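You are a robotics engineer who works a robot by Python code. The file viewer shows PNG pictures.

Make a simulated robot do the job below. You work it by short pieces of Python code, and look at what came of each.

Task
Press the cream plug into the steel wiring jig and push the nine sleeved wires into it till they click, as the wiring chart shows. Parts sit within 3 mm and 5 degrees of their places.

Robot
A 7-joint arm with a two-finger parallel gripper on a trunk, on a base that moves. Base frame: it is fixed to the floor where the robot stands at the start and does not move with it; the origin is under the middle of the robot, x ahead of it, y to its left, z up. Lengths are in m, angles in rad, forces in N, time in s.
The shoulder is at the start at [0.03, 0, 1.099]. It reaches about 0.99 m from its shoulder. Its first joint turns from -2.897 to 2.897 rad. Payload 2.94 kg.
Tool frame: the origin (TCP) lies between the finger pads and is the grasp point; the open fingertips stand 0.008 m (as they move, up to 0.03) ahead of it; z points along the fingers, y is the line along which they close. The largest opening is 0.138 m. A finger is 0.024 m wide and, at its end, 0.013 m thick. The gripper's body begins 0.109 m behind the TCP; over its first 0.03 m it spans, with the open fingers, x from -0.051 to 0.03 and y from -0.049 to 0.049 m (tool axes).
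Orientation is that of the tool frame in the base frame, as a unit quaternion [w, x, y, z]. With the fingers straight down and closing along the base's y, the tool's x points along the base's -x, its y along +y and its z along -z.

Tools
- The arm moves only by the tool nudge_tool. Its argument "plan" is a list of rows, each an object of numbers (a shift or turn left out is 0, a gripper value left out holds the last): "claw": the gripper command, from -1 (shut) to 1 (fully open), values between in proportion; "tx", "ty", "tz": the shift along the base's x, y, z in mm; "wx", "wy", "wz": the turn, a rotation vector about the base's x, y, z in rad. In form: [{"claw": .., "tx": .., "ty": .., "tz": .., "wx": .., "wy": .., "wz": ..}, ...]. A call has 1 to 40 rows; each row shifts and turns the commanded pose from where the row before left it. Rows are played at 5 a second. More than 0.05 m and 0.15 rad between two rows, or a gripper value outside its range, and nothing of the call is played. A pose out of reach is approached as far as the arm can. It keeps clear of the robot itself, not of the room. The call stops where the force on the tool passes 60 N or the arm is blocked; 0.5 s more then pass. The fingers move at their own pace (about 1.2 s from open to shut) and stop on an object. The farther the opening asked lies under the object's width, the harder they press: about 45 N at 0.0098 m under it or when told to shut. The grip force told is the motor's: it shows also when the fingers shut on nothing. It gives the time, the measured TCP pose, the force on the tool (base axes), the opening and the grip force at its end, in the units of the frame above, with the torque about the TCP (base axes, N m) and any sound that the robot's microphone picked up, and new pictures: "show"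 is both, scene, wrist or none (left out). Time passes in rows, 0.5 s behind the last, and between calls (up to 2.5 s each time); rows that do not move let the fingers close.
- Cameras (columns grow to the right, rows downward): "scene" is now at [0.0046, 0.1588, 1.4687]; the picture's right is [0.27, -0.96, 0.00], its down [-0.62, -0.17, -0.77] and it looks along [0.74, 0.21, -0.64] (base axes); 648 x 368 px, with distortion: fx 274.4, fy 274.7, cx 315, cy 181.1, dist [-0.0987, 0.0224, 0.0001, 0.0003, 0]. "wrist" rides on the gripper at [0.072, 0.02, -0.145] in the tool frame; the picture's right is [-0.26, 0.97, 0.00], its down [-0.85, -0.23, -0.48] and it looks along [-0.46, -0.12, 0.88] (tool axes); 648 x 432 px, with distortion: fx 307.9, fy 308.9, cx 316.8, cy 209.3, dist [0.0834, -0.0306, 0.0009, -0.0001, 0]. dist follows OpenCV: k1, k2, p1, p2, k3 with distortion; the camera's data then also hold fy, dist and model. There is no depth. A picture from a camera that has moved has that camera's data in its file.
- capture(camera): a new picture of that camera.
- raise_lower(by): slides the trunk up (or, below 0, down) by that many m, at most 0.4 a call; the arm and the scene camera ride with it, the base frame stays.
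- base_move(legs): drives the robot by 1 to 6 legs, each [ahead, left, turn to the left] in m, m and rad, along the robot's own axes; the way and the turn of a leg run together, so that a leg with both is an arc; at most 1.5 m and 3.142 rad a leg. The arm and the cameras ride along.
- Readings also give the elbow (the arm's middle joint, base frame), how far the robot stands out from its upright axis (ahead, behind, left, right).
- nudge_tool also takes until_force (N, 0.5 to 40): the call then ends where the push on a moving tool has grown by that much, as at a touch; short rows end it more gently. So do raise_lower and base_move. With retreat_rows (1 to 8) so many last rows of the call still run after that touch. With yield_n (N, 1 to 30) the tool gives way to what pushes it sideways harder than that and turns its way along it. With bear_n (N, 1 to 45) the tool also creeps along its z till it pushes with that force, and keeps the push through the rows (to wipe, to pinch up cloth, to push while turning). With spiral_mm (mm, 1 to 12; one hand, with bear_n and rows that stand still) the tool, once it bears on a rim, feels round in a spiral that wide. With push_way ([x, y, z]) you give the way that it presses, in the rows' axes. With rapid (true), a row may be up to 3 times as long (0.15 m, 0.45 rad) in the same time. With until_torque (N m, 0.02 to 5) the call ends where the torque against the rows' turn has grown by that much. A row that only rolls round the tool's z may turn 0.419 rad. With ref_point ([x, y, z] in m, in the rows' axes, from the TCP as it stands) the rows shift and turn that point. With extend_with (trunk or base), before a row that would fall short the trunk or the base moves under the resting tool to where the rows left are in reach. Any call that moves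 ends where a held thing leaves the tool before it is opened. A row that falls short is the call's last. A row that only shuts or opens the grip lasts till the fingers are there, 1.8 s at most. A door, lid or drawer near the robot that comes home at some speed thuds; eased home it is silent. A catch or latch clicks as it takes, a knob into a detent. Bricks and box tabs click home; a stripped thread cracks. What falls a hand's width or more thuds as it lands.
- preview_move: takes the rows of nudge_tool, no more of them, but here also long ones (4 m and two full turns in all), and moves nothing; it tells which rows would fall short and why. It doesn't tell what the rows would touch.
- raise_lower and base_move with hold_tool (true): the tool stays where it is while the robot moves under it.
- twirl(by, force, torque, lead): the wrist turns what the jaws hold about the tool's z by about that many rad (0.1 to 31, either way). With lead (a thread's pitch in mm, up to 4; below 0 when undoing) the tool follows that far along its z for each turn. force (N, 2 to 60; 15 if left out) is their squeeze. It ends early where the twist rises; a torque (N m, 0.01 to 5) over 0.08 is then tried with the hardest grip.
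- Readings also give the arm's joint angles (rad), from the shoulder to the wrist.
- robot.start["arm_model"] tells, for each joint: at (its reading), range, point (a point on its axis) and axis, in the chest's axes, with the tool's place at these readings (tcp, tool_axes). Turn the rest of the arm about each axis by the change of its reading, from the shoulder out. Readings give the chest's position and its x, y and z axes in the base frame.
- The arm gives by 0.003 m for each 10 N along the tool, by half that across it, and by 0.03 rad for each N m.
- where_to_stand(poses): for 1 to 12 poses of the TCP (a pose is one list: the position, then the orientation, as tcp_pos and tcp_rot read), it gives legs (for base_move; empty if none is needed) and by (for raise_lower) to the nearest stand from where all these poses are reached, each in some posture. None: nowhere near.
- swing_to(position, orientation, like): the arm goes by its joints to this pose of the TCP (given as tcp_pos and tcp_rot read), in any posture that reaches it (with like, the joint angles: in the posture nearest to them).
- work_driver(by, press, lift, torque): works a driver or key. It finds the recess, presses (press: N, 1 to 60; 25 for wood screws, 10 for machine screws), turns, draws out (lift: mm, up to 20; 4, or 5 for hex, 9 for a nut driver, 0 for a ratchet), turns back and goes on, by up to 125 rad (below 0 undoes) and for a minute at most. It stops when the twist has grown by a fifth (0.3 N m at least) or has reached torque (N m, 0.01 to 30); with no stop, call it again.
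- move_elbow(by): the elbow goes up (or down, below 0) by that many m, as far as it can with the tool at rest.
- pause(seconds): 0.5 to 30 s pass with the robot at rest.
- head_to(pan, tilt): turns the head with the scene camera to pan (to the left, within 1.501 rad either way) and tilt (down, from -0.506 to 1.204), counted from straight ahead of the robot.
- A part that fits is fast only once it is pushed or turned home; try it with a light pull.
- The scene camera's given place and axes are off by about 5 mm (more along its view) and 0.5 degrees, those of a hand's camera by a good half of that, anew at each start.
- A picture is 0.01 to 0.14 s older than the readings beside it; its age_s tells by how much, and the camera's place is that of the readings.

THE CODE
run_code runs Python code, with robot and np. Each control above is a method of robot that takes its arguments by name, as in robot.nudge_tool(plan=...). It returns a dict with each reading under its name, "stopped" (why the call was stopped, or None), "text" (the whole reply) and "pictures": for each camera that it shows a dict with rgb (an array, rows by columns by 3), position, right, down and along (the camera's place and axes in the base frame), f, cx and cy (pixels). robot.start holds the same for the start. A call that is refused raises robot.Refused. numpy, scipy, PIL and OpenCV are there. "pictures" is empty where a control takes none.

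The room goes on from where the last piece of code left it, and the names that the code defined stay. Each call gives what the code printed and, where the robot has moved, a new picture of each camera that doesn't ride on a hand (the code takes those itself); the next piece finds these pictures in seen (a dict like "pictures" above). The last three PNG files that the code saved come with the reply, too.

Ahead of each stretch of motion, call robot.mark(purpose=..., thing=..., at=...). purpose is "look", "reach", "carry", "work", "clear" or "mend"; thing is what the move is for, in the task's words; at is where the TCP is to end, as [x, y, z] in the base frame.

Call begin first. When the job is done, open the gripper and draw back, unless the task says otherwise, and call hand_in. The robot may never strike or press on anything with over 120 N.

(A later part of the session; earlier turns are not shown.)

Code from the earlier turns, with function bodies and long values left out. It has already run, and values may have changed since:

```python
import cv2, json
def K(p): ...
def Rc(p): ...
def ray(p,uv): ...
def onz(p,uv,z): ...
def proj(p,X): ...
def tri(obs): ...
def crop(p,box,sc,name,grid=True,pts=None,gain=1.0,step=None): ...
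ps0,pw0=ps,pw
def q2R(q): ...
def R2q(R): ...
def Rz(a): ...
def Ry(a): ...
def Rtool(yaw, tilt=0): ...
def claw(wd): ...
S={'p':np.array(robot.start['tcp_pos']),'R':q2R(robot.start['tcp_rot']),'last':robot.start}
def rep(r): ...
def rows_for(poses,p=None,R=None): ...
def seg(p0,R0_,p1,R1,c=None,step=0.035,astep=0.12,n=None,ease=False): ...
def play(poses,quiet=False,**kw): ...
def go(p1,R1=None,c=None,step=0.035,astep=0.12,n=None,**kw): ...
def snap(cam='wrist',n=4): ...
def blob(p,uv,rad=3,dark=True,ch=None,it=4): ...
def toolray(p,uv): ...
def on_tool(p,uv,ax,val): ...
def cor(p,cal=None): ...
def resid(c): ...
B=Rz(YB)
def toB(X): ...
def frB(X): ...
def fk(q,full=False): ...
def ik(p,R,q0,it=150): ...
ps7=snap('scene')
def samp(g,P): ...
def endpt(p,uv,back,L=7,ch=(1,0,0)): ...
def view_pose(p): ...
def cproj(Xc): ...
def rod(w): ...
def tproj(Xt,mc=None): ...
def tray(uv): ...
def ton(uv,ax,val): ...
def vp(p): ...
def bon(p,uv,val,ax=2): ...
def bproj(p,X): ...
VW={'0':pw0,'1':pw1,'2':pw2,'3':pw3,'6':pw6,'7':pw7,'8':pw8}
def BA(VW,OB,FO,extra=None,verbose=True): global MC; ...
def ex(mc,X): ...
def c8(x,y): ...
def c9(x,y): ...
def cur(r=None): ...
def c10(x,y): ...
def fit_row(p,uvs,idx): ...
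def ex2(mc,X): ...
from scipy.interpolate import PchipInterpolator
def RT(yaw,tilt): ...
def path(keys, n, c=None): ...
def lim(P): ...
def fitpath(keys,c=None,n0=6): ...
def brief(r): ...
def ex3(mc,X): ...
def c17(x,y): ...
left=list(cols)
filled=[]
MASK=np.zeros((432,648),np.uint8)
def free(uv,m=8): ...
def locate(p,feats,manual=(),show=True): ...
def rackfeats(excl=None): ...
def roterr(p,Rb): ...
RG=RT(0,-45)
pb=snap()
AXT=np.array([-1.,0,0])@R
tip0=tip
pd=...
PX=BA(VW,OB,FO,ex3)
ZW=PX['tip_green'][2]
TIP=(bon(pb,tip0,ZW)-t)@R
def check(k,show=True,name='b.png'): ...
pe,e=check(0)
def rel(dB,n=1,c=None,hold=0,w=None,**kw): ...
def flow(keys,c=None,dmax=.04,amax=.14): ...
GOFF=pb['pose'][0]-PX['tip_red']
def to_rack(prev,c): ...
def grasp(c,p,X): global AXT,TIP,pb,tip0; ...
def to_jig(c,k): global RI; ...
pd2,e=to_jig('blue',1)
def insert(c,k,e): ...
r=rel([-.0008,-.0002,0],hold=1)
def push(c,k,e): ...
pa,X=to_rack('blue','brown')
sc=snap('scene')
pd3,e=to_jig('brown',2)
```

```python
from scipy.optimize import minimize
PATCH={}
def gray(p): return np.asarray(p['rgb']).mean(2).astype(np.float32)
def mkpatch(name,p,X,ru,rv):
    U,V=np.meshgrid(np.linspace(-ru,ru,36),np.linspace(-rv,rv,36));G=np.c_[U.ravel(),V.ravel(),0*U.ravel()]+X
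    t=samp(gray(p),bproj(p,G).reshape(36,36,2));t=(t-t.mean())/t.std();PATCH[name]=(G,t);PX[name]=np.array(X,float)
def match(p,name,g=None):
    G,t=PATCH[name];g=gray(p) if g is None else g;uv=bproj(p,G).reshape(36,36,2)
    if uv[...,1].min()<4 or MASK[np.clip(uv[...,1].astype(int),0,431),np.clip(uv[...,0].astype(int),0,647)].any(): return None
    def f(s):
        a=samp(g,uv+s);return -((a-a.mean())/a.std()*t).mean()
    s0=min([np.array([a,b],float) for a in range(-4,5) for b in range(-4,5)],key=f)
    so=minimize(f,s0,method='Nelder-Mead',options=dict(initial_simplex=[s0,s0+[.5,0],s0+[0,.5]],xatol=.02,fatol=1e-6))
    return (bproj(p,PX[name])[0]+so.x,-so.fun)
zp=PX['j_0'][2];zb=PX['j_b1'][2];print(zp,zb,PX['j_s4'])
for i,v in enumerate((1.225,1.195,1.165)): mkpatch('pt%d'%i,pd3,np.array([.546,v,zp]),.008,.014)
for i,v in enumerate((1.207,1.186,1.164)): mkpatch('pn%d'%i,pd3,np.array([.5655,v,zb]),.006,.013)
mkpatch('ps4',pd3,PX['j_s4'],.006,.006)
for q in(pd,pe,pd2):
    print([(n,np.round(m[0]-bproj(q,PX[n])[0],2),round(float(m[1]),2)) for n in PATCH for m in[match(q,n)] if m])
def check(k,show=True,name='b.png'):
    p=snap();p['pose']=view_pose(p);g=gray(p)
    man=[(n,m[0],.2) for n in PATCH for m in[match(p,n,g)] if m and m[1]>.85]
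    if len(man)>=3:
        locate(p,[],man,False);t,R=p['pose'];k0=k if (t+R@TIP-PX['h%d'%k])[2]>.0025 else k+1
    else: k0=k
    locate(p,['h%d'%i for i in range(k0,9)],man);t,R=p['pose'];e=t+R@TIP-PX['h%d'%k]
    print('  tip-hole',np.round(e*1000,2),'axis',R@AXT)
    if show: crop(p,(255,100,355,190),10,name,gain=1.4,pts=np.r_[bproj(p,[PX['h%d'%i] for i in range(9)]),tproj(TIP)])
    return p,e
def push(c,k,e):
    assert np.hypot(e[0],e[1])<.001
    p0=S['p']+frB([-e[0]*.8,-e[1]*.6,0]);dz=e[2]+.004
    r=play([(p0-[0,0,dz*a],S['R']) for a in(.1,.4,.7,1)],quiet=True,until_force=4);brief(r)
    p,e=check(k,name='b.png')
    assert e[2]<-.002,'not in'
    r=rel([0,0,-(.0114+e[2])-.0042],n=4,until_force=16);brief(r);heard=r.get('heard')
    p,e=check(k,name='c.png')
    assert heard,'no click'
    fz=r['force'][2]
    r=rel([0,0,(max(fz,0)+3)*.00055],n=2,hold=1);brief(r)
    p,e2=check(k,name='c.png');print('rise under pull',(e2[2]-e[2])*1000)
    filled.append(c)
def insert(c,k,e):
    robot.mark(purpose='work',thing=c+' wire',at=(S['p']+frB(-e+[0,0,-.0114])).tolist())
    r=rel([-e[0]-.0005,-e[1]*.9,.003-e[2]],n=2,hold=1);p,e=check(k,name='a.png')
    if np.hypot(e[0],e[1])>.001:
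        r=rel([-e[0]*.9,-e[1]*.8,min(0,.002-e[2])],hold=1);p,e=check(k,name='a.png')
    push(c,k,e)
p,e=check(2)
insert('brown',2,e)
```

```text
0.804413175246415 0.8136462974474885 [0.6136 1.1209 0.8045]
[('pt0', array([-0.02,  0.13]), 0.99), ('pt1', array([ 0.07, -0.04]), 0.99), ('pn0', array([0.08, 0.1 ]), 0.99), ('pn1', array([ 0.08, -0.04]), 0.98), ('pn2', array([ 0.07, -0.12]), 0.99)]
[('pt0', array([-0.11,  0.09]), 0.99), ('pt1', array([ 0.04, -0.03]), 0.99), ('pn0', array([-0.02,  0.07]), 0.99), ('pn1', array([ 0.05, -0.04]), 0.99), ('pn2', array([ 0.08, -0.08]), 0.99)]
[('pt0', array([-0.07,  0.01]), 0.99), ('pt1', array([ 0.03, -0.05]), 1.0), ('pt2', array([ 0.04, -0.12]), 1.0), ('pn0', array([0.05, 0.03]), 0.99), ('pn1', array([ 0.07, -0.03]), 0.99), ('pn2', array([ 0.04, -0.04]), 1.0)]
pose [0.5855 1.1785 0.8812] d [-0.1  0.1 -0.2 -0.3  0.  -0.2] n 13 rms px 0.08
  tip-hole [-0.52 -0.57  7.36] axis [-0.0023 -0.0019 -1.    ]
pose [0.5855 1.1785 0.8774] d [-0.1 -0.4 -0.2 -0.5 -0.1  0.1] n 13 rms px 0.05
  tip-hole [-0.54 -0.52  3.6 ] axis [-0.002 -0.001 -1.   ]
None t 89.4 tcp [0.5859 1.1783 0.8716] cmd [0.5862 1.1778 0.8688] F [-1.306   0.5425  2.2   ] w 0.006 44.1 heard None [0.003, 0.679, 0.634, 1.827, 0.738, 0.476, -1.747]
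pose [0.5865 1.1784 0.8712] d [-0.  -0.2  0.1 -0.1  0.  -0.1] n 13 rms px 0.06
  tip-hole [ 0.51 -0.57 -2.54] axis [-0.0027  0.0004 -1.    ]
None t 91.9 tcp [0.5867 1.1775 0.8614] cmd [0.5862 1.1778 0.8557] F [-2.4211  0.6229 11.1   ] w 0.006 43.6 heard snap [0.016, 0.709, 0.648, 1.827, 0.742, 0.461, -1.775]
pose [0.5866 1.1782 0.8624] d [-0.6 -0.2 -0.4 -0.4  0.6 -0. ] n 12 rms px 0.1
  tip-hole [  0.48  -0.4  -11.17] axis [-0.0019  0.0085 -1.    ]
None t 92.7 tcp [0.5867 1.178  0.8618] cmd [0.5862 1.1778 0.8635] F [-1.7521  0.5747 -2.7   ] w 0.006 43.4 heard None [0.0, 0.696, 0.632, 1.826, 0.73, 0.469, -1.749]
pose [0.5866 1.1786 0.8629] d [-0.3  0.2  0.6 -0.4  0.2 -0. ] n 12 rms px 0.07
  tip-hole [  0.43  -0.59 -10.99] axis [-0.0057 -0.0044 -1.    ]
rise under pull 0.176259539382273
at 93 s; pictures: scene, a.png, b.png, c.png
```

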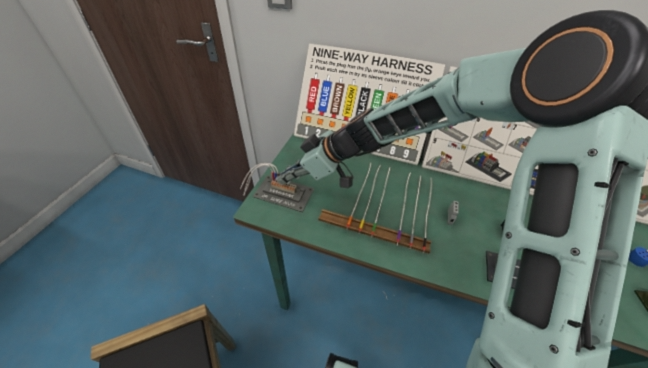

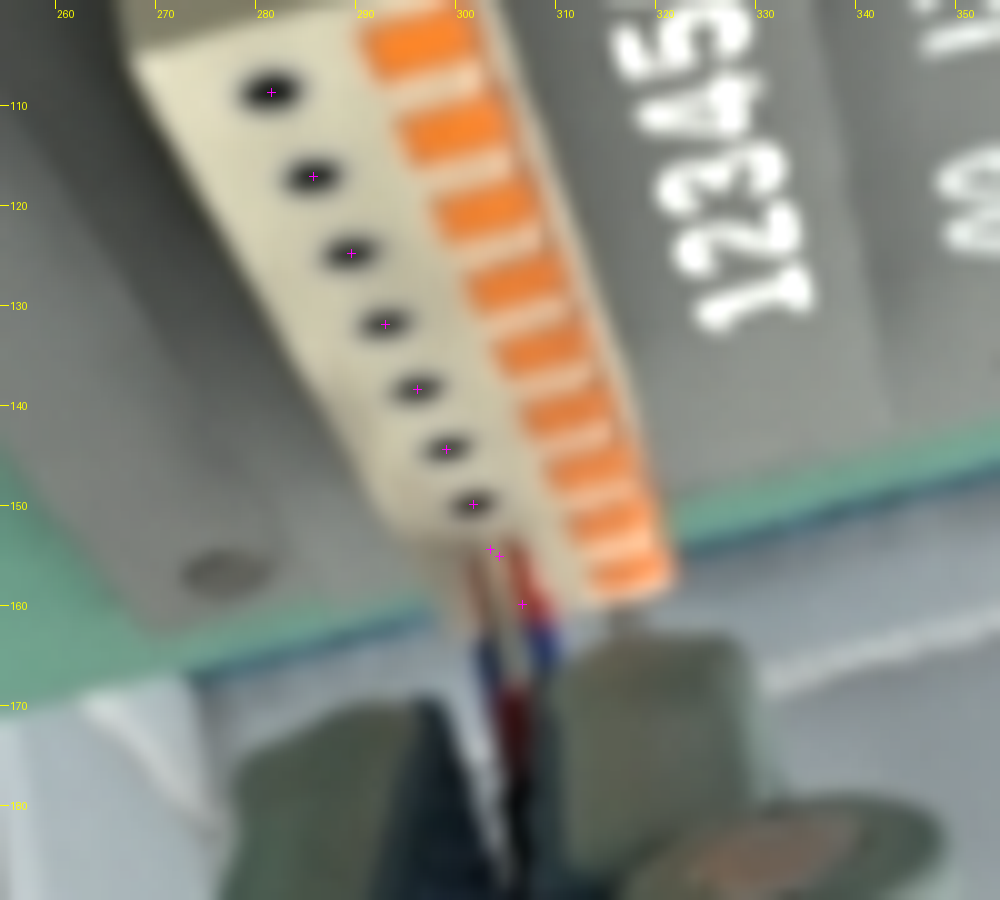

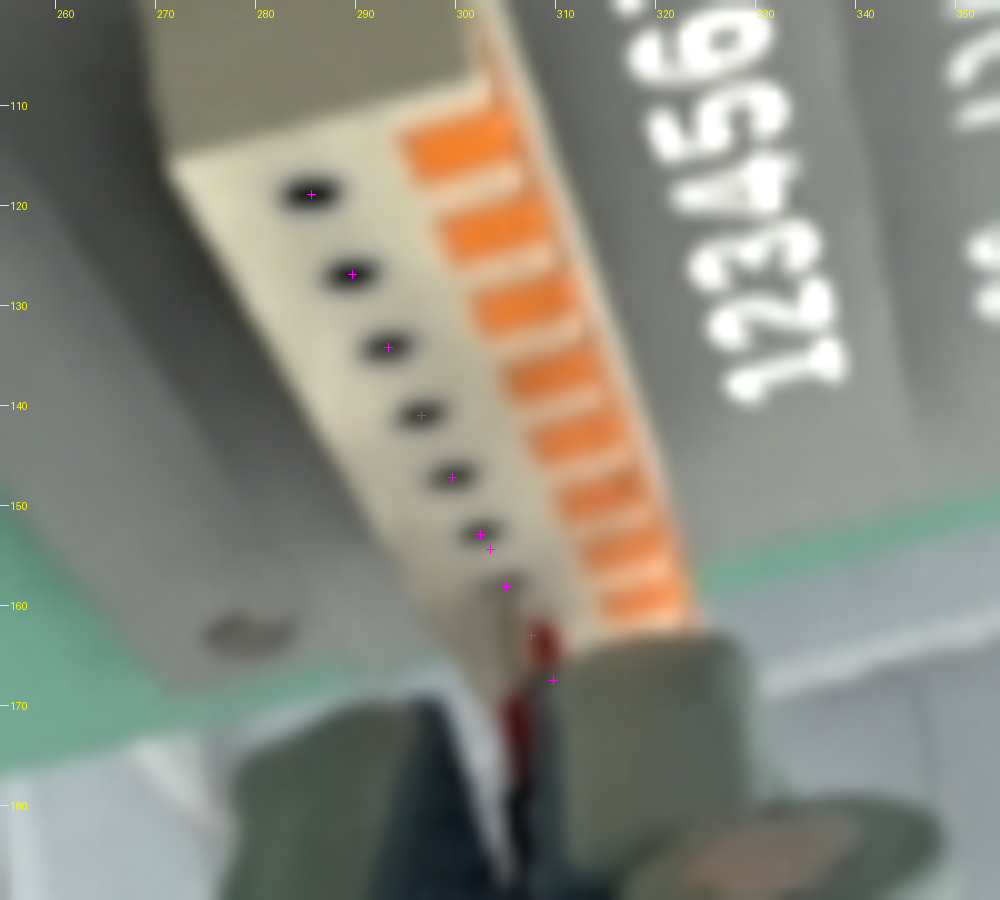

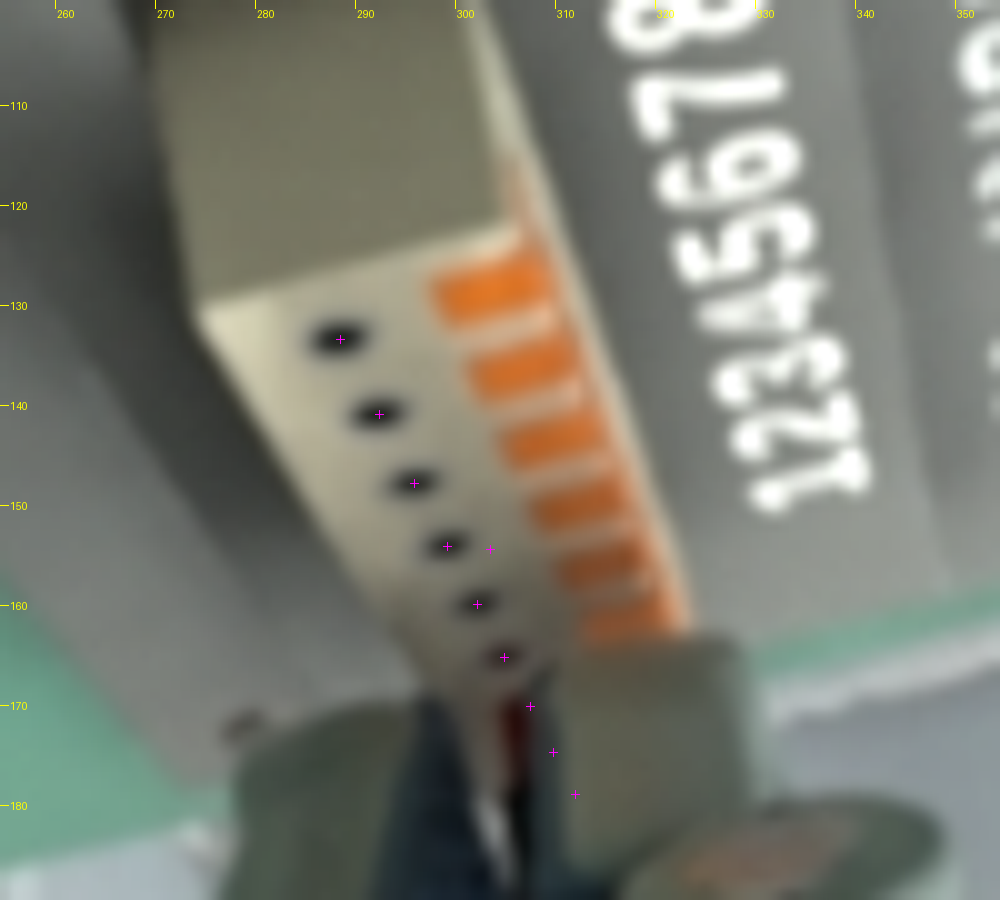

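```python
def fetch(prev,c,k):
    pa,X=to_rack(prev,c)
    assert np.linalg.norm(X-PX['tip_'+c])<.0012,'wire not where expected'
    grasp(c,pa,X)
    p,e=to_jig(c,k)
    crop(pa,(130,100,530,280),3,'a.png',gain=1.2)
    return p,e
p,e=fetch('brown','yellow',3)
```

```text
18 (np.float64(13.747865870509312), np.float64(0.13932841612671373)) every row is in reach
None t 98.7 tcp [0.5564 0.9549 0.8552] cmd [0.5566 0.9557 0.8532] F [-0.3536  0.0703 -0.2   ] w 0.0179 0.0 heard None [-0.41, 0.937, -0.173, 1.211, 0.332, 1.778, 0.19]
pose [0.556  0.9548 0.8555] d [-0.1 -0.2  0.8 -0.5  0.1 -0.6] n 4 rms px 0.11
[ 0.0058  0.0025 -0.0033]
tip now [0.5136 0.9556 0.8125] was [0.5137 0.9557 0.8125]
pose [0.5567 0.9565 0.8349] d [ 0.3  0.1  0.3 -0.2  0.   0.3] n 5 rms px 0.07
to go [-1.0924 -0.7454  0.3251] moved [0.0347 0.1045 0.    ]
None t 100.6 tcp [0.5555 0.9556 0.8346] cmd [0.5553 0.956  0.8333] F [ 0.1849  0.0763 -0.3   ] w 0.0058 43.5 heard None [-0.422, 0.97, -0.192, 1.215, 0.347, 1.747, 0.173]
pose [0.5556 0.9562 0.8347] d [-0.1  0.5  0.1  0.3  0.   0.4] n 5 rms px 0.15
tip [303.6136 153.9865] [0.5137 0.9567 0.8125] tool [0.0138 0.0003 0.0454] by y [0.0141 0.0004 0.0444] axis [ 0.7054 -0.0012  0.7088] height over wire 0.022226115749044206
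20 (np.float64(36.50847157925435), np.float64(0.14129567073087426)) every row is in reach
None t 105.1 tcp [0.5853 1.1691 0.8807] cmd [0.586  1.1702 0.8807] F [ 0.4461 -0.0322 -0.6   ] w 0.0058 43.8 heard None [-0.206, 0.578, 0.332, 1.843, 1.012, 0.614, -1.932]
pose [0.5859 1.1699 0.881 ] d [-0.3  0.1 -0.1 -0.6  0.   0.6] n 13 rms px 0.06
  tip-hole [-0.11 -2.36  7.32] axis [ 0.0011  0.0003 -1.    ]
at 105 s; pictures: scene, b.png, c.png, a.png
```

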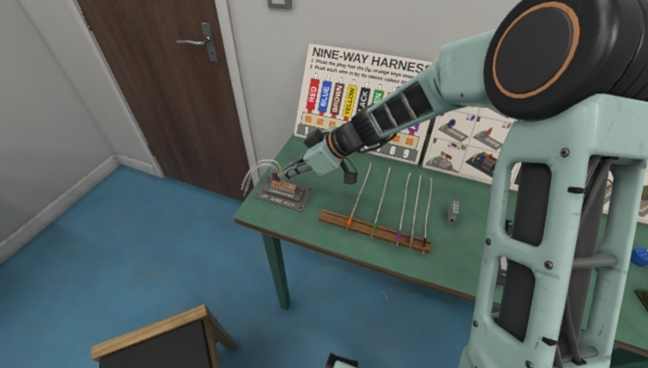

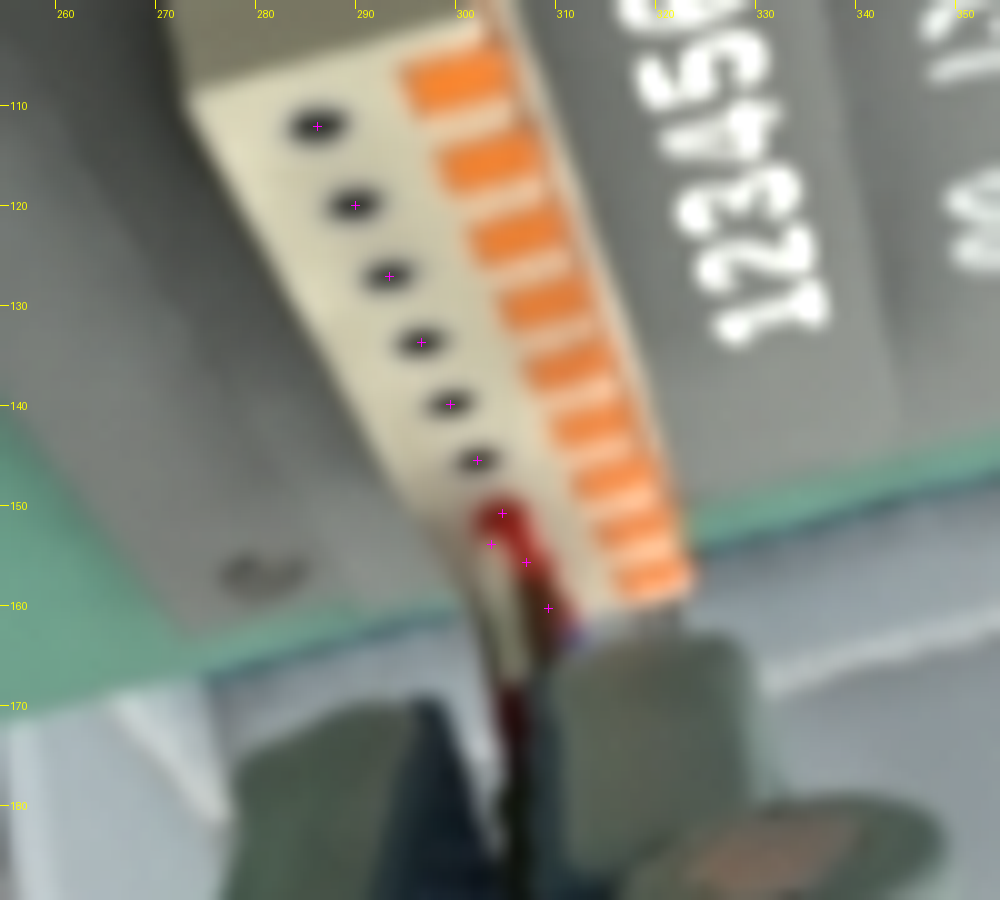

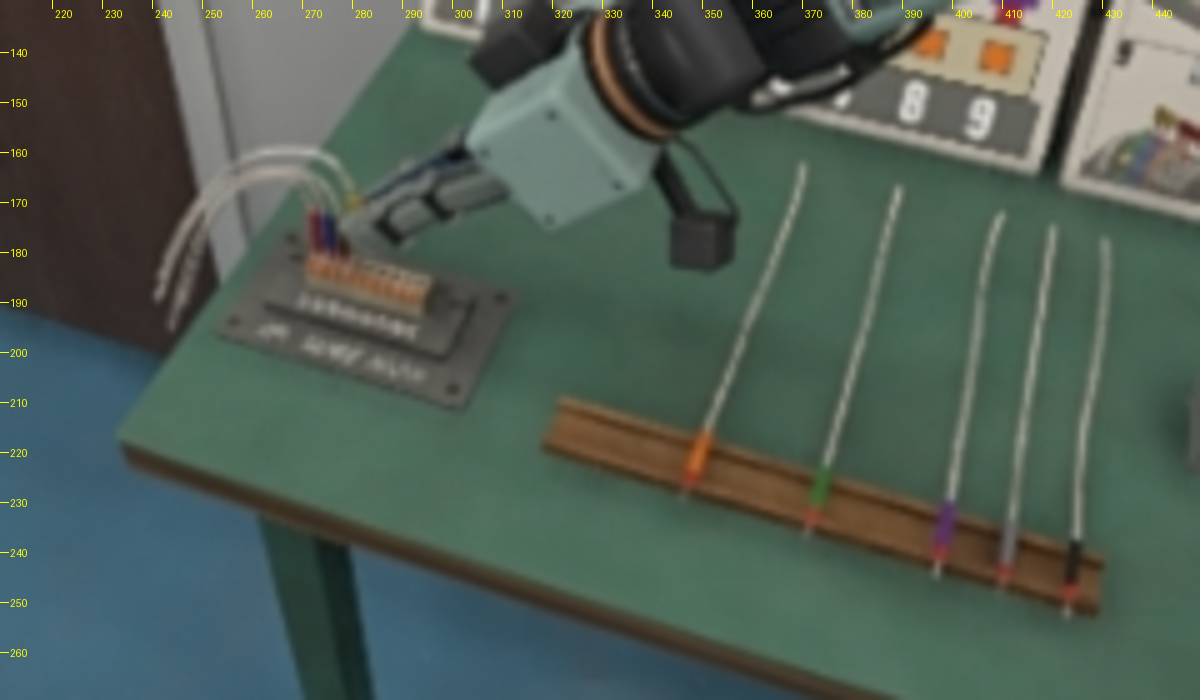

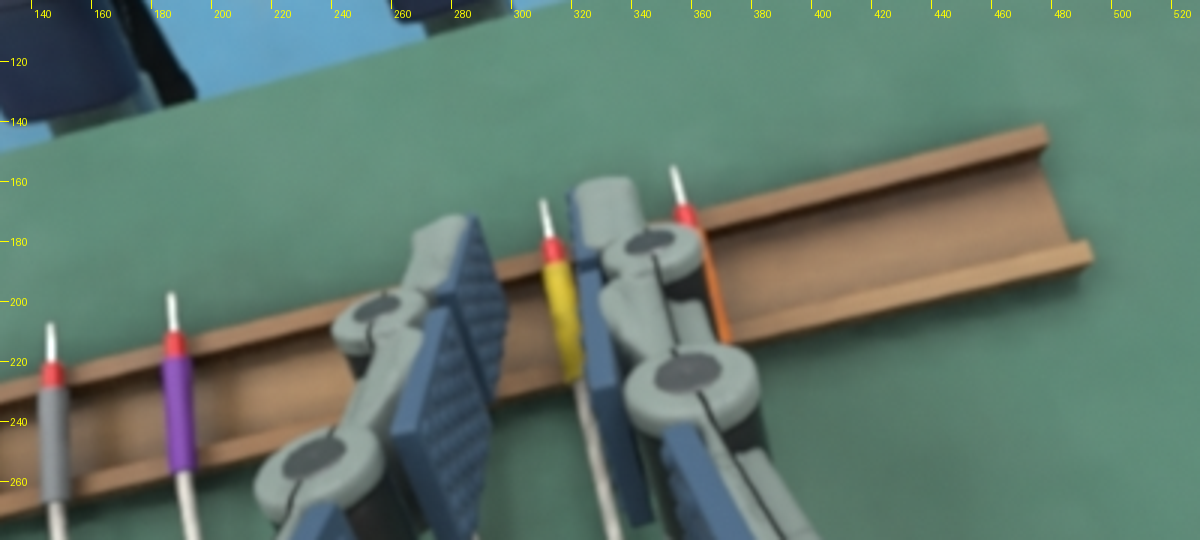

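```python
pb_y=pb; GOFF[2]=.0231
def insert(c,k,e):
    robot.mark(purpose='work',thing=c+' wire',at=(S['p']+frB(-e+[0,0,-.0114])).tolist())
    r=rel([-e[0]-.0003,-e[1]*.85,.003-e[2]],n=2,hold=1);p,e=check(k,name='a.png')
    if np.hypot(e[0],e[1])>.001:
        r=rel([-e[0]*.9,-e[1]*.8,min(0,.002-e[2])],hold=1);p,e=check(k,name='a.png')
    push(c,k,e)
insert('yellow',3,e)
```

```text
pose [0.5862 1.1722 0.8773] d [ 0.1 -0.1 -0.3 -0.2  0.   0.5] n 13 rms px 0.04
  tip-hole [ 0.16 -0.03  3.6 ] axis [ 0.0004  0.0005 -1.    ]
None t 107.3 tcp [0.5855 1.1707 0.8699] cmd [0.5856 1.1723 0.8687] F [-1.4306  0.0583  2.6   ] w 0.0058 43.4 heard None [-0.202, 0.602, 0.342, 1.841, 1.025, 0.593, -1.955]
pose [0.5861 1.1726 0.8708] d [-0.1  0.5  0.6 -0.3  0.2  0.2] n 12 rms px 0.07
  tip-hole [ 0.07  0.43 -2.77] axis [ 0.0017  0.002  -1.    ]
None t 108.5 tcp [0.5857 1.1713 0.8622] cmd [0.5856 1.1723 0.8559] F [-0.86    0.5104 11.1   ] w 0.0058 43.1 heard snap [-0.185, 0.627, 0.36, 1.847, 1.047, 0.578, -1.997]
pose [0.5861 1.1722 0.8621] d [ 0.2  0.1 -0.3 -0.2  0.4 -0.1] n 10 rms px 0.11
  tip-hole [  0.06   0.47 -11.28] axis [ 0.0004  0.0122 -0.9999]
None t 109.7 tcp [0.5858 1.1717 0.8627] cmd [0.5856 1.1723 0.8637] F [ 0.4762  2.2524 -5.1   ] w 0.0058 43.6 heard None [-0.199, 0.616, 0.349, 1.845, 1.026, 0.581, -1.965]
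pose [0.5862 1.1726 0.8626] d [-0.1  0.3 -0.4  0.4  0.6 -0.4] n 10 rms px 0.1
  tip-hole [  0.04   0.21 -11.1 ] axis [-0.0017 -0.003  -1.    ]
rise under pull 0.18110890059030993
at 110 s; pictures: scene, a.png, b.png, c.png
```

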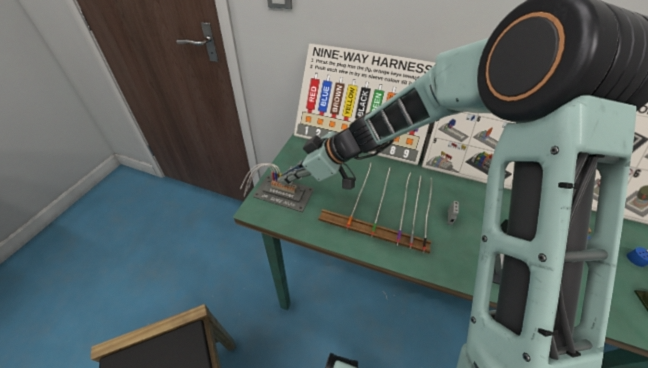

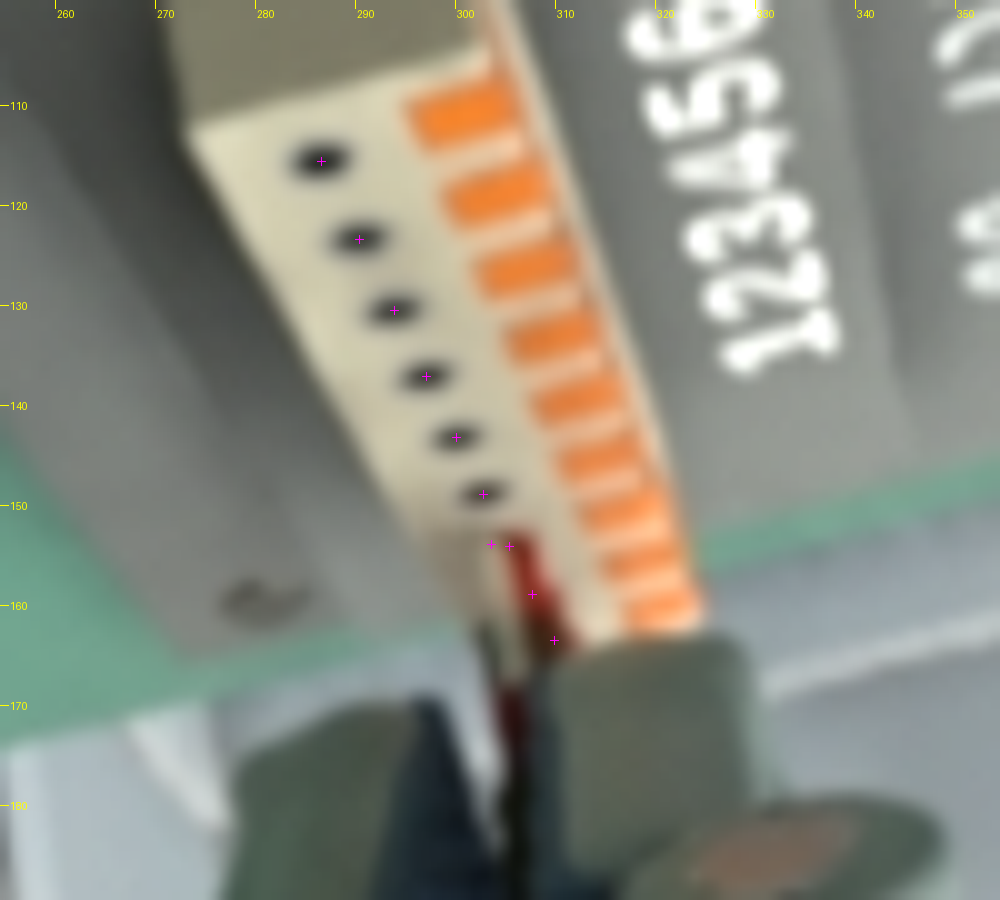

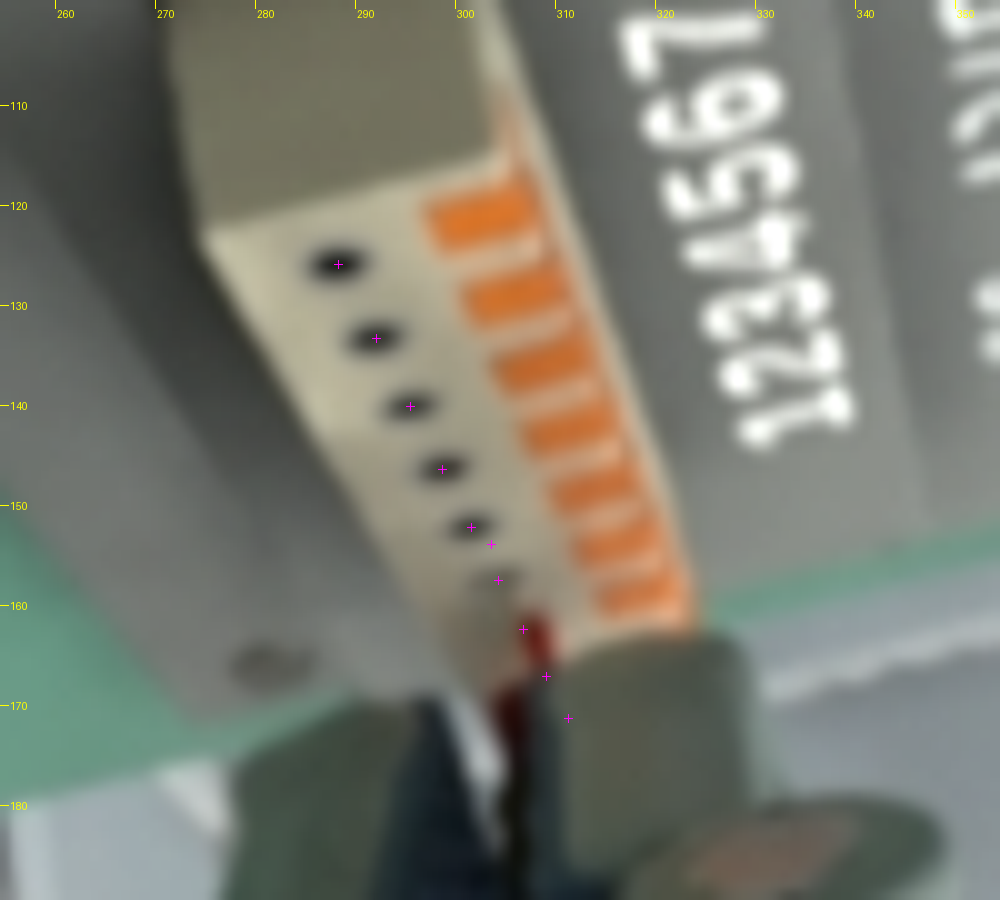

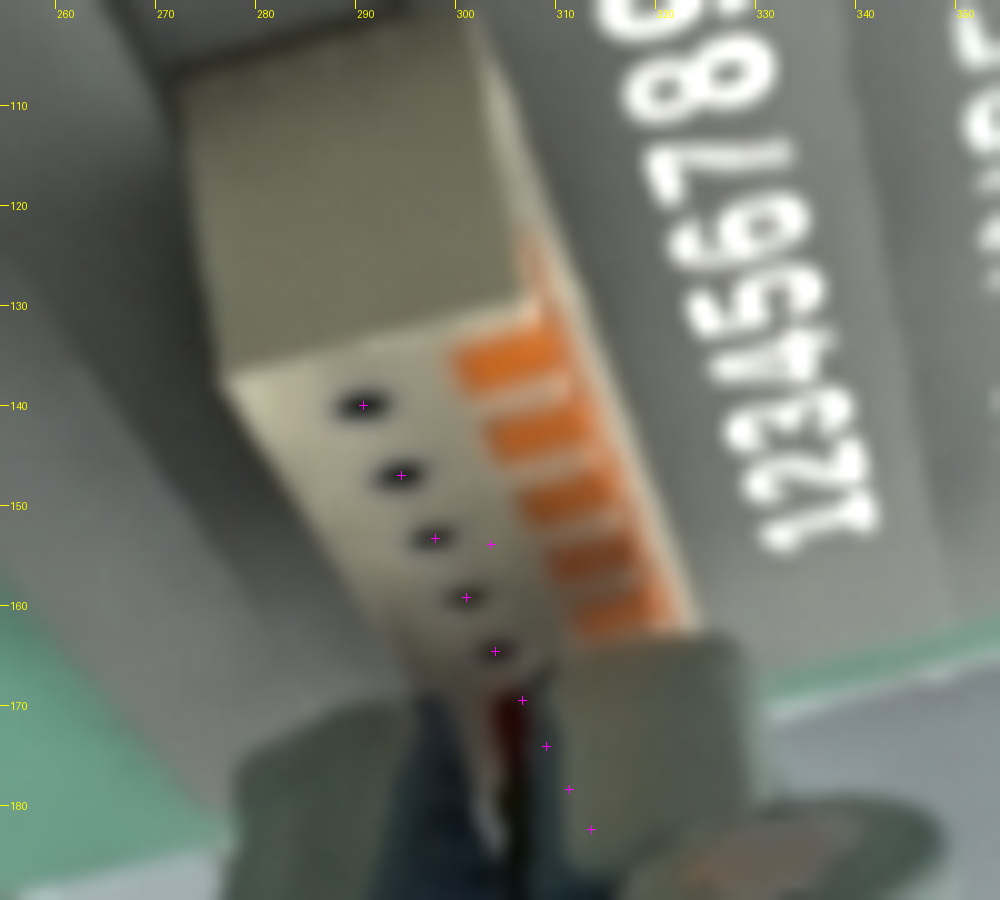

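```python
JP=list(PATCH)
RP_=[]
for nm,X in [('rlf',(.527,1.0645,.810)),('rlb',(.555,1.0645,.8092)),('rrf',(.527,.7845,.810)),('rrb',(.555,.7845,.8092))]:
    q=dict(pb_y);q['rgb']=np.repeat((pb_y['rgb']@np.array([1.,-1,0]))[...,None],3,2)
    mkpatch(nm,q,np.array(X),.006,.006);RP_.append(nm)
def rackman(p):
    p['pose']=view_pose(p);g=(p['rgb']@np.array([1.,-1,0])).astype(np.float32)
    return [(n,m[0],.4) for n in RP_ if free(bproj(p,PX[n])[0],14) for m in[match(p,n,g)] if m and m[1]>.85]
for q in (VW['b'],VW['17'],pa):
    ps_=q['pose'];m=rackman(q);q['pose']=ps_;print([(n,np.round(u-bproj(q,PX[n])[0],2)) for n,u,s in m])
crop(pb_y,(0,100,648,300),2,'a.png',pts=bproj(pb_y,[PX[n] for n in RP_]))
CP=np.array(S['last']['chest position']);CR=np.array(S['last']['chest axes']).T
def sim(q,keys):
    k=np.array(keys,float);f=PchipInterpolator(k[:,0],k[:,1:]);q=np.array(q,float)
    for s in np.linspace(0,1,120):
        x=f(s);p=(frB(x[:3])-CP)@CR;R=CR.T@RT(x[3],x[4])
        for j in range(2):
            pp,RR,pts,axs=fk(q,True);e=np.r_[p-pp,cv2.Rodrigues(R@RR.T)[0].ravel()];J=np.r_[np.cross(axs,pp-pts).T,axs.T];q=q+np.linalg.pinv(J)@e
    return q
def loop(q,v0,vg,v1,mid):
    q1=sim(q,[(0,.586,v0-.025,.883,90,45),(.5,.572,(v0-.025+vg)/2,mid[0],mid[1],mid[2]),(.9,.558,vg+.004,.869,3,-42),(1,.5556,vg,.835,0,-45)]);dv=v1-vg
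    q2=sim(q1,[(0,.5556,vg,.835,0,-45),(.08,.5576,vg,.86,0,-42),(.3,.575,vg+.05*dv,.955,6,-16),(.54,.59,vg+.55*dv,1.01,32,14),(.85,.586,v1-.012,.94,82,44),(1,.586,v1,.863,90,45)])
    return np.round(q1,2),np.round(q2,2)
print(loop([0.0,0.696,0.632,1.826,0.73,0.469,-1.749],1.178,.956,1.172,(.9,45,0)))
for mid in [(.9,45,0),(.9,35,10),(.92,30,15),(.9,25,20)]: print(mid,loop(S['last']['joint angles'],1.172,.80,1.164,mid))
```

```text
[('rlf', array([0.16, 0.16])), ('rlb', array([ 0.72, -0.33]))]
[('rlf', array([0.21, 0.09])), ('rlb', array([ 0.92, -0.3 ])), ('rrf', array([ 0.05, -0.14])), ('rrb', array([ 0.17, -0.22]))]
[]
(array([-0.42,  0.96, -0.19,  1.22,  0.34,  1.75,  0.18]), array([-0.18,  0.62,  0.37,  1.85,  1.03,  0.57, -1.97]))
(0.9, 45, 0) (array([-0.33,  0.92, -0.43,  1.38,  0.28,  1.71, -0.16]), array([-0.38,  0.58,  0.09,  1.86,  1.2 ,  0.7 , -2.08]))
(0.9, 35, 10) (array([-0.32,  0.92, -0.42,  1.38,  0.28,  1.7 , -0.16]), array([-0.37,  0.58,  0.11,  1.86,  1.19,  0.69, -2.08]))
(0.92, 30, 15) (array([-0.29,  0.91, -0.36,  1.38,  0.25,  1.7 , -0.13]), array([-0.31,  0.59,  0.18,  1.86,  1.15,  0.66, -2.05]))
(0.9, 25, 20) (array([-0.39,  0.95, -0.53,  1.38,  0.34,  1.72, -0.22]), array([-0.49,  0.58, -0.04,  1.86,  1.26,  0.75, -2.11]))
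at 110 s; pictures: a.png
```

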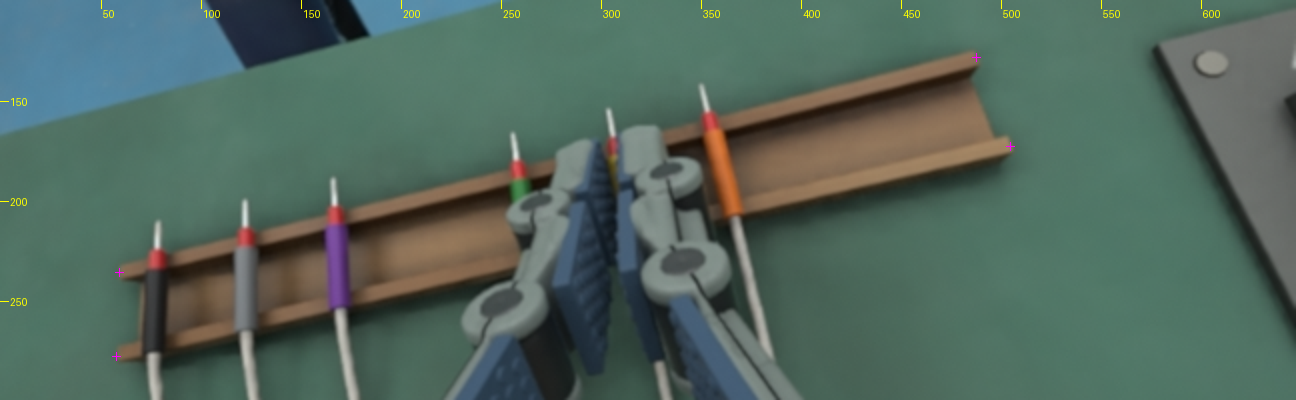

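```python
rem=['black','green','orange','grey','purple']
for mid in [(.9,45,0),(.9,58,-13),(.94,45,0),(.94,35,10),(.97,35,10),(.94,55,-10)]:
    q=np.array(S['last']['joint angles']);v=1.172
    for c in rem:
        q1,q=loop(q,v,PX['tip_'+c][1],v-.0076,mid);v-=.0076
    print(mid,q1,q,fk(q1,True)[2][3],fk(q,True)[2][3])
```

```text
(0.9, 45, 0) [-0.7   1.14 -0.97  1.34  0.69  1.89 -0.36] [-0.94  0.67 -0.69  1.91  1.52  1.09 -2.23] [0.3045 0.1944 0.1328] [0.1916 0.1844 0.2658]
(0.9, 58, -13) [-0.75  1.22 -1.11  1.34  0.78  1.96 -0.43] [-1.07  0.75 -0.87  1.91  1.6   1.21 -2.23] [0.3021 0.2116 0.1094] [0.1785 0.2169 0.2484]
(0.94, 45, 0) [-0.62  1.05 -0.79  1.34  0.58  1.83 -0.26] [-0.79  0.61 -0.49  1.91  1.43  0.98 -2.22] [0.308  0.1687 0.1583] [0.204  0.1528 0.2778]
(0.94, 35, 10) [-0.53  0.99 -0.61  1.34  0.47  1.77 -0.17] [-0.62  0.57 -0.27  1.91  1.35  0.88 -2.19] [0.3129 0.143  0.1741] [0.216  0.1216 0.2853]
(0.97, 35, 10) [-0.36  0.92 -0.31  1.34  0.29  1.71 -0.02] [-0.31  0.56  0.11  1.91  1.18  0.72 -2.12] [0.3202 0.0981 0.1922] [0.2384 0.0707 0.287 ]
(0.94, 55, -10) [-0.7   1.14 -0.97  1.34  0.69  1.89 -0.36] [-0.94  0.67 -0.7   1.91  1.52  1.1  -2.23] [0.3045 0.1944 0.1328] [0.1917 0.1841 0.2659]
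at 110 s; pictures: none, as the robot has not moved
```

```python
for a,b in [((308.5,151.5),(455,206)),((304.3,160),(451,219.5))]:
    X,e=tri([(ps0,a),(ps7,b)]);print(toB(X),e)
g=PX['tip_black']+GOFF
for P in [(-.051,-.049,-.109),(-.051,-.049,-.139),(-.012,-.049,-.06)]: print(g+B.T@RG@np.array(P))
crop(ps7,(410,170,480,260),10,'a.png',gain=1.3,pts=proj(ps7,[frB([.64,.74,z]) for z in(.8,.82,.84,.86)]))
crop(pb_y,(0,0,648,432),2,'b.png')
```

```text
[0.6524 0.7403 0.8529] [array([-0.4,  0.6]), array([ 0.4, -1.1])]
[0.6267 0.7409 0.8266] [array([-0.3,  0.4]), array([ 0.2, -0.7])]
[0.6687 0.7512 0.8766]
[0.6899 0.7512 0.8979]
[0.6064 0.7512 0.8696]
at 110 s; pictures: a.png, b.png
```

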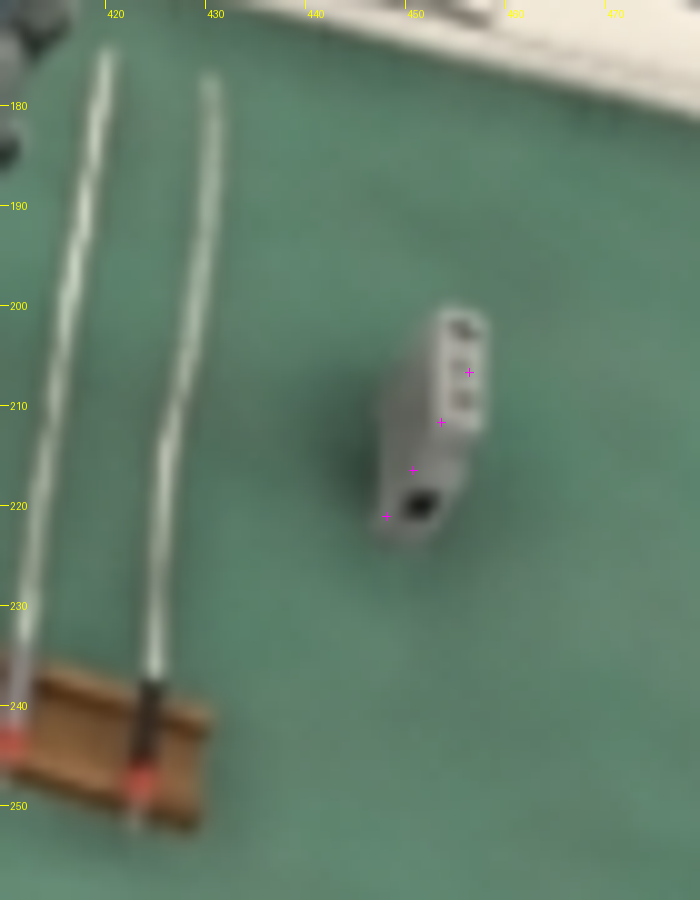

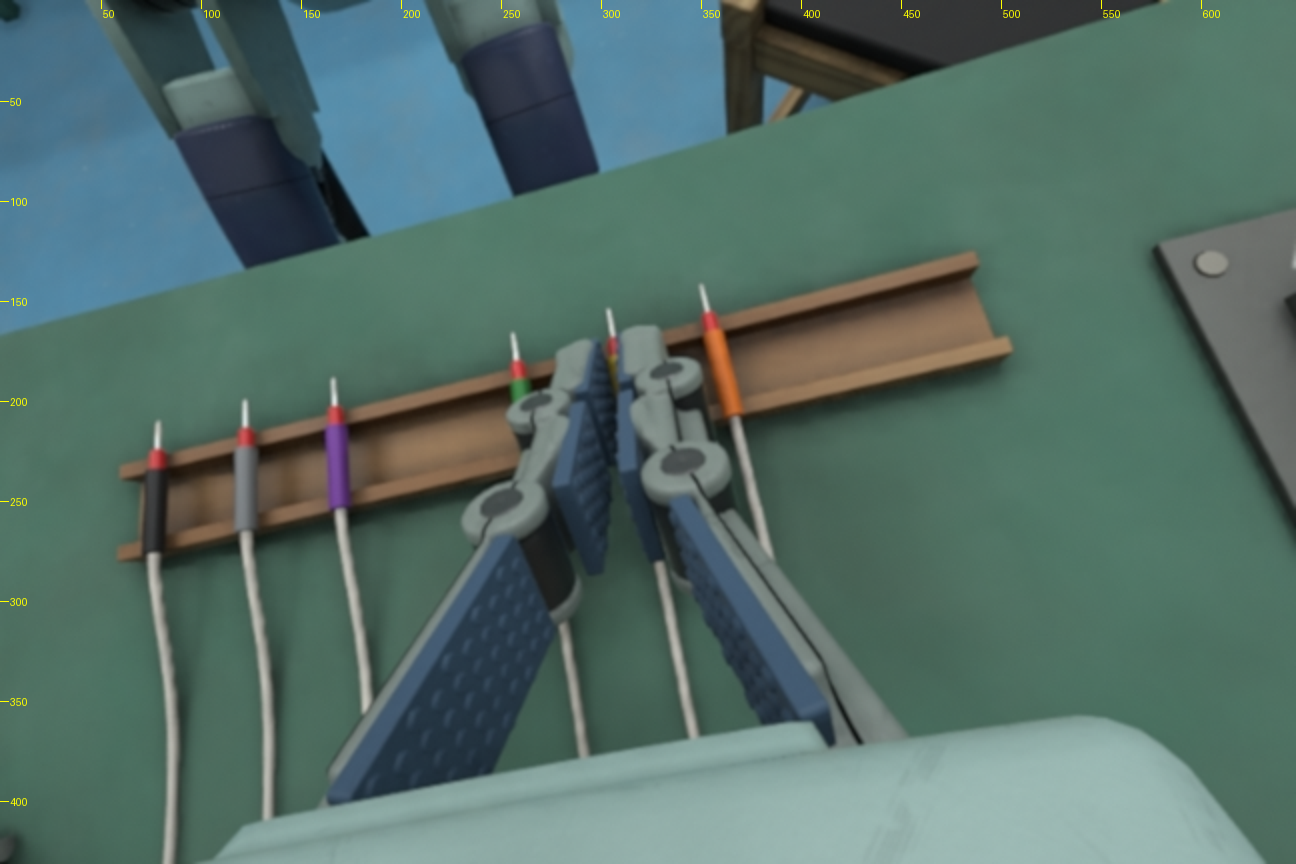

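```python
RP_=['rlf','rrf','rrb']
def rloc(p,c): return locate(p,rackfeats(c),rackman(p))
def to_rack(prev,c):
    g=PX['tip_'+c]+GOFF
    c0=toB(S['p']);tl=np.degrees(np.arctan2(AXT[0],AXT[2]))
    robot.mark(purpose='clear',thing=prev+' wire',at=frB(c0+[0,-.025,.02]).tolist())
    play([(S['p']-[0,0,.001],S['R'],claw(.018)),(frB(c0+[0,-.0002,-.001]),S['R']),(frB(c0+[0,-.006,.005]),S['R']),(frB(c0+[0,-.025,.02]),S['R'])][0:0]+[(S['p'],S['R'],claw(.018)),(frB(c0+[0,-.006,.005]),S['R']),(frB(c0+[0,-.025,.02]),S['R'])],quiet=True)
    c0=toB(S['p'])
    robot.mark(purpose='reach',thing=c+' wire',at=frB(g).tolist())
    P=flow([(0,*c0,90,tl),(.5,.572,(c0[1]+g[1])/2,.94,37,8),(.9,g[0]+.003,g[1]+.004,g[2]+.036,3,-41),(1,g[0]+.001,g[1],g[2]+.018,0,-45)])
    pv=robot.preview_move(plan=rows_for(P));print(len(P),pv['text']);assert 'every row' in pv['text']
    r=play(P+[P[-1]],quiet=True);brief(r)
    p=snap();rloc(p,c)
    uv=bproj(p,PX['tip_'+c])[0];bk=bproj(p,PX['tip_'+c]+[.007,0,0])[0]
    crop(p,(0,0,648,432),2,'a.png',pts=bproj(p,[PX['tip_'+k] for k in left]))
    X=bon(p,endpt(p,uv,bk,8),ZW);print('tip now',X,'was',PX['tip_'+c])
    return p,X
def grasp(c,p,X):
    global TIP,AXT,tip0,pb
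    g=X+GOFF;d=g-p['pose'][0];p0=S['p'].copy();d[2]+=.0005
    d[:2]=.35*d[:2]+.65*(g-toB(p0))[:2]
    r=play([(p0+frB(d*[a,a,b]),RG) for a,b in[(.7,.4),(1,.75),(1,.93),(1,1)]],quiet=True)
    q=snap();rloc(q,c)
    crop(q,(230,100,400,260),5,'c.png',gain=1.3)
    uv=bproj(q,X)[0];bk=bproj(q,X+[.007,0,0])[0];X2=bon(q,endpt(q,uv,bk,9),ZW);e=X2+GOFF-q['pose'][0];print('to go',e*1000,'moved',(X2-X)*1000)
    assert np.abs(e).max()<.003 and np.abs(X2-X).max()<.0015
    e[np.abs(e)<[.0015,.0008,.0005]]=0;g=S['p']+frB(e*.7)
    r=play(([(g,RG)] if e.any() else [])+[(g,RG,-1)],quiet=True);brief(r)
    pb=snap();t,R=rloc(pb,c)
    uv=bproj(pb,X2)[0];tip0=endpt(pb,uv,uv+[2,12],9)
    X3=bon(pb,tip0,ZW);TIP=(X3-t)@R;AXT=np.array([-1.,0,0])@R
    print('tip',tip0,X3,'tool',TIP,'axis',AXT,'height over wire',t[2]-ZW)
    crop(pb,(230,100,400,260),5,'b.png',gain=1.3)
    assert .005<r['gripper_width']<.0072
    left.remove(c)
pa,X=to_rack('yellow','black')
assert np.linalg.norm(X-PX['tip_black'])<.0012
grasp('black',pa,X)
```

```text
18 every row is in reach
None t 115.4 tcp [0.5576 0.8005 0.8549] cmd [0.5565 0.8002 0.8536] F [ 0.0824 -0.7233 -0.5   ] w 0.018 0.1 heard None [-0.264, 0.876, -0.328, 1.368, 0.222, 1.731, -0.108]
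pose [0.5561 0.7995 0.8559] d [-0.6 -0.6  0.5  0.   0.4 -0.6] n 4 rms px 0.22
tip now [0.5132 0.8001 0.8125] was [0.5136 0.8002 0.8125]
pose [0.5562 0.7996 0.8353] d [ 0.5 -0.4  0.5  0.3  0.  -0.1] n 3 rms px 0.13
to go [-0.6246  0.9502  0.2592] moved [0.5577 0.4636 0.    ]
None t 117.4 tcp [0.5564 0.8004 0.8351] cmd [0.5552 0.801  0.8338] F [-0.44   -0.5063  0.    ] w 0.0062 43.8 heard None [-0.262, 0.906, -0.319, 1.375, 0.227, 1.695, -0.108]
pose [0.5559 0.8005 0.8352] d [-0.2  0.1  0.1 -0.1  0.  -0.1] n 4 rms px 0.21
tip [303.5318 153.9689] [0.5136 0.8009 0.8125] tool [0.0137 0.0002 0.0459] axis [ 0.7054 -0.0021  0.7088] height over wire 0.022710426969676067
at 117 s; pictures: scene, a.png, c.png, b.png
```

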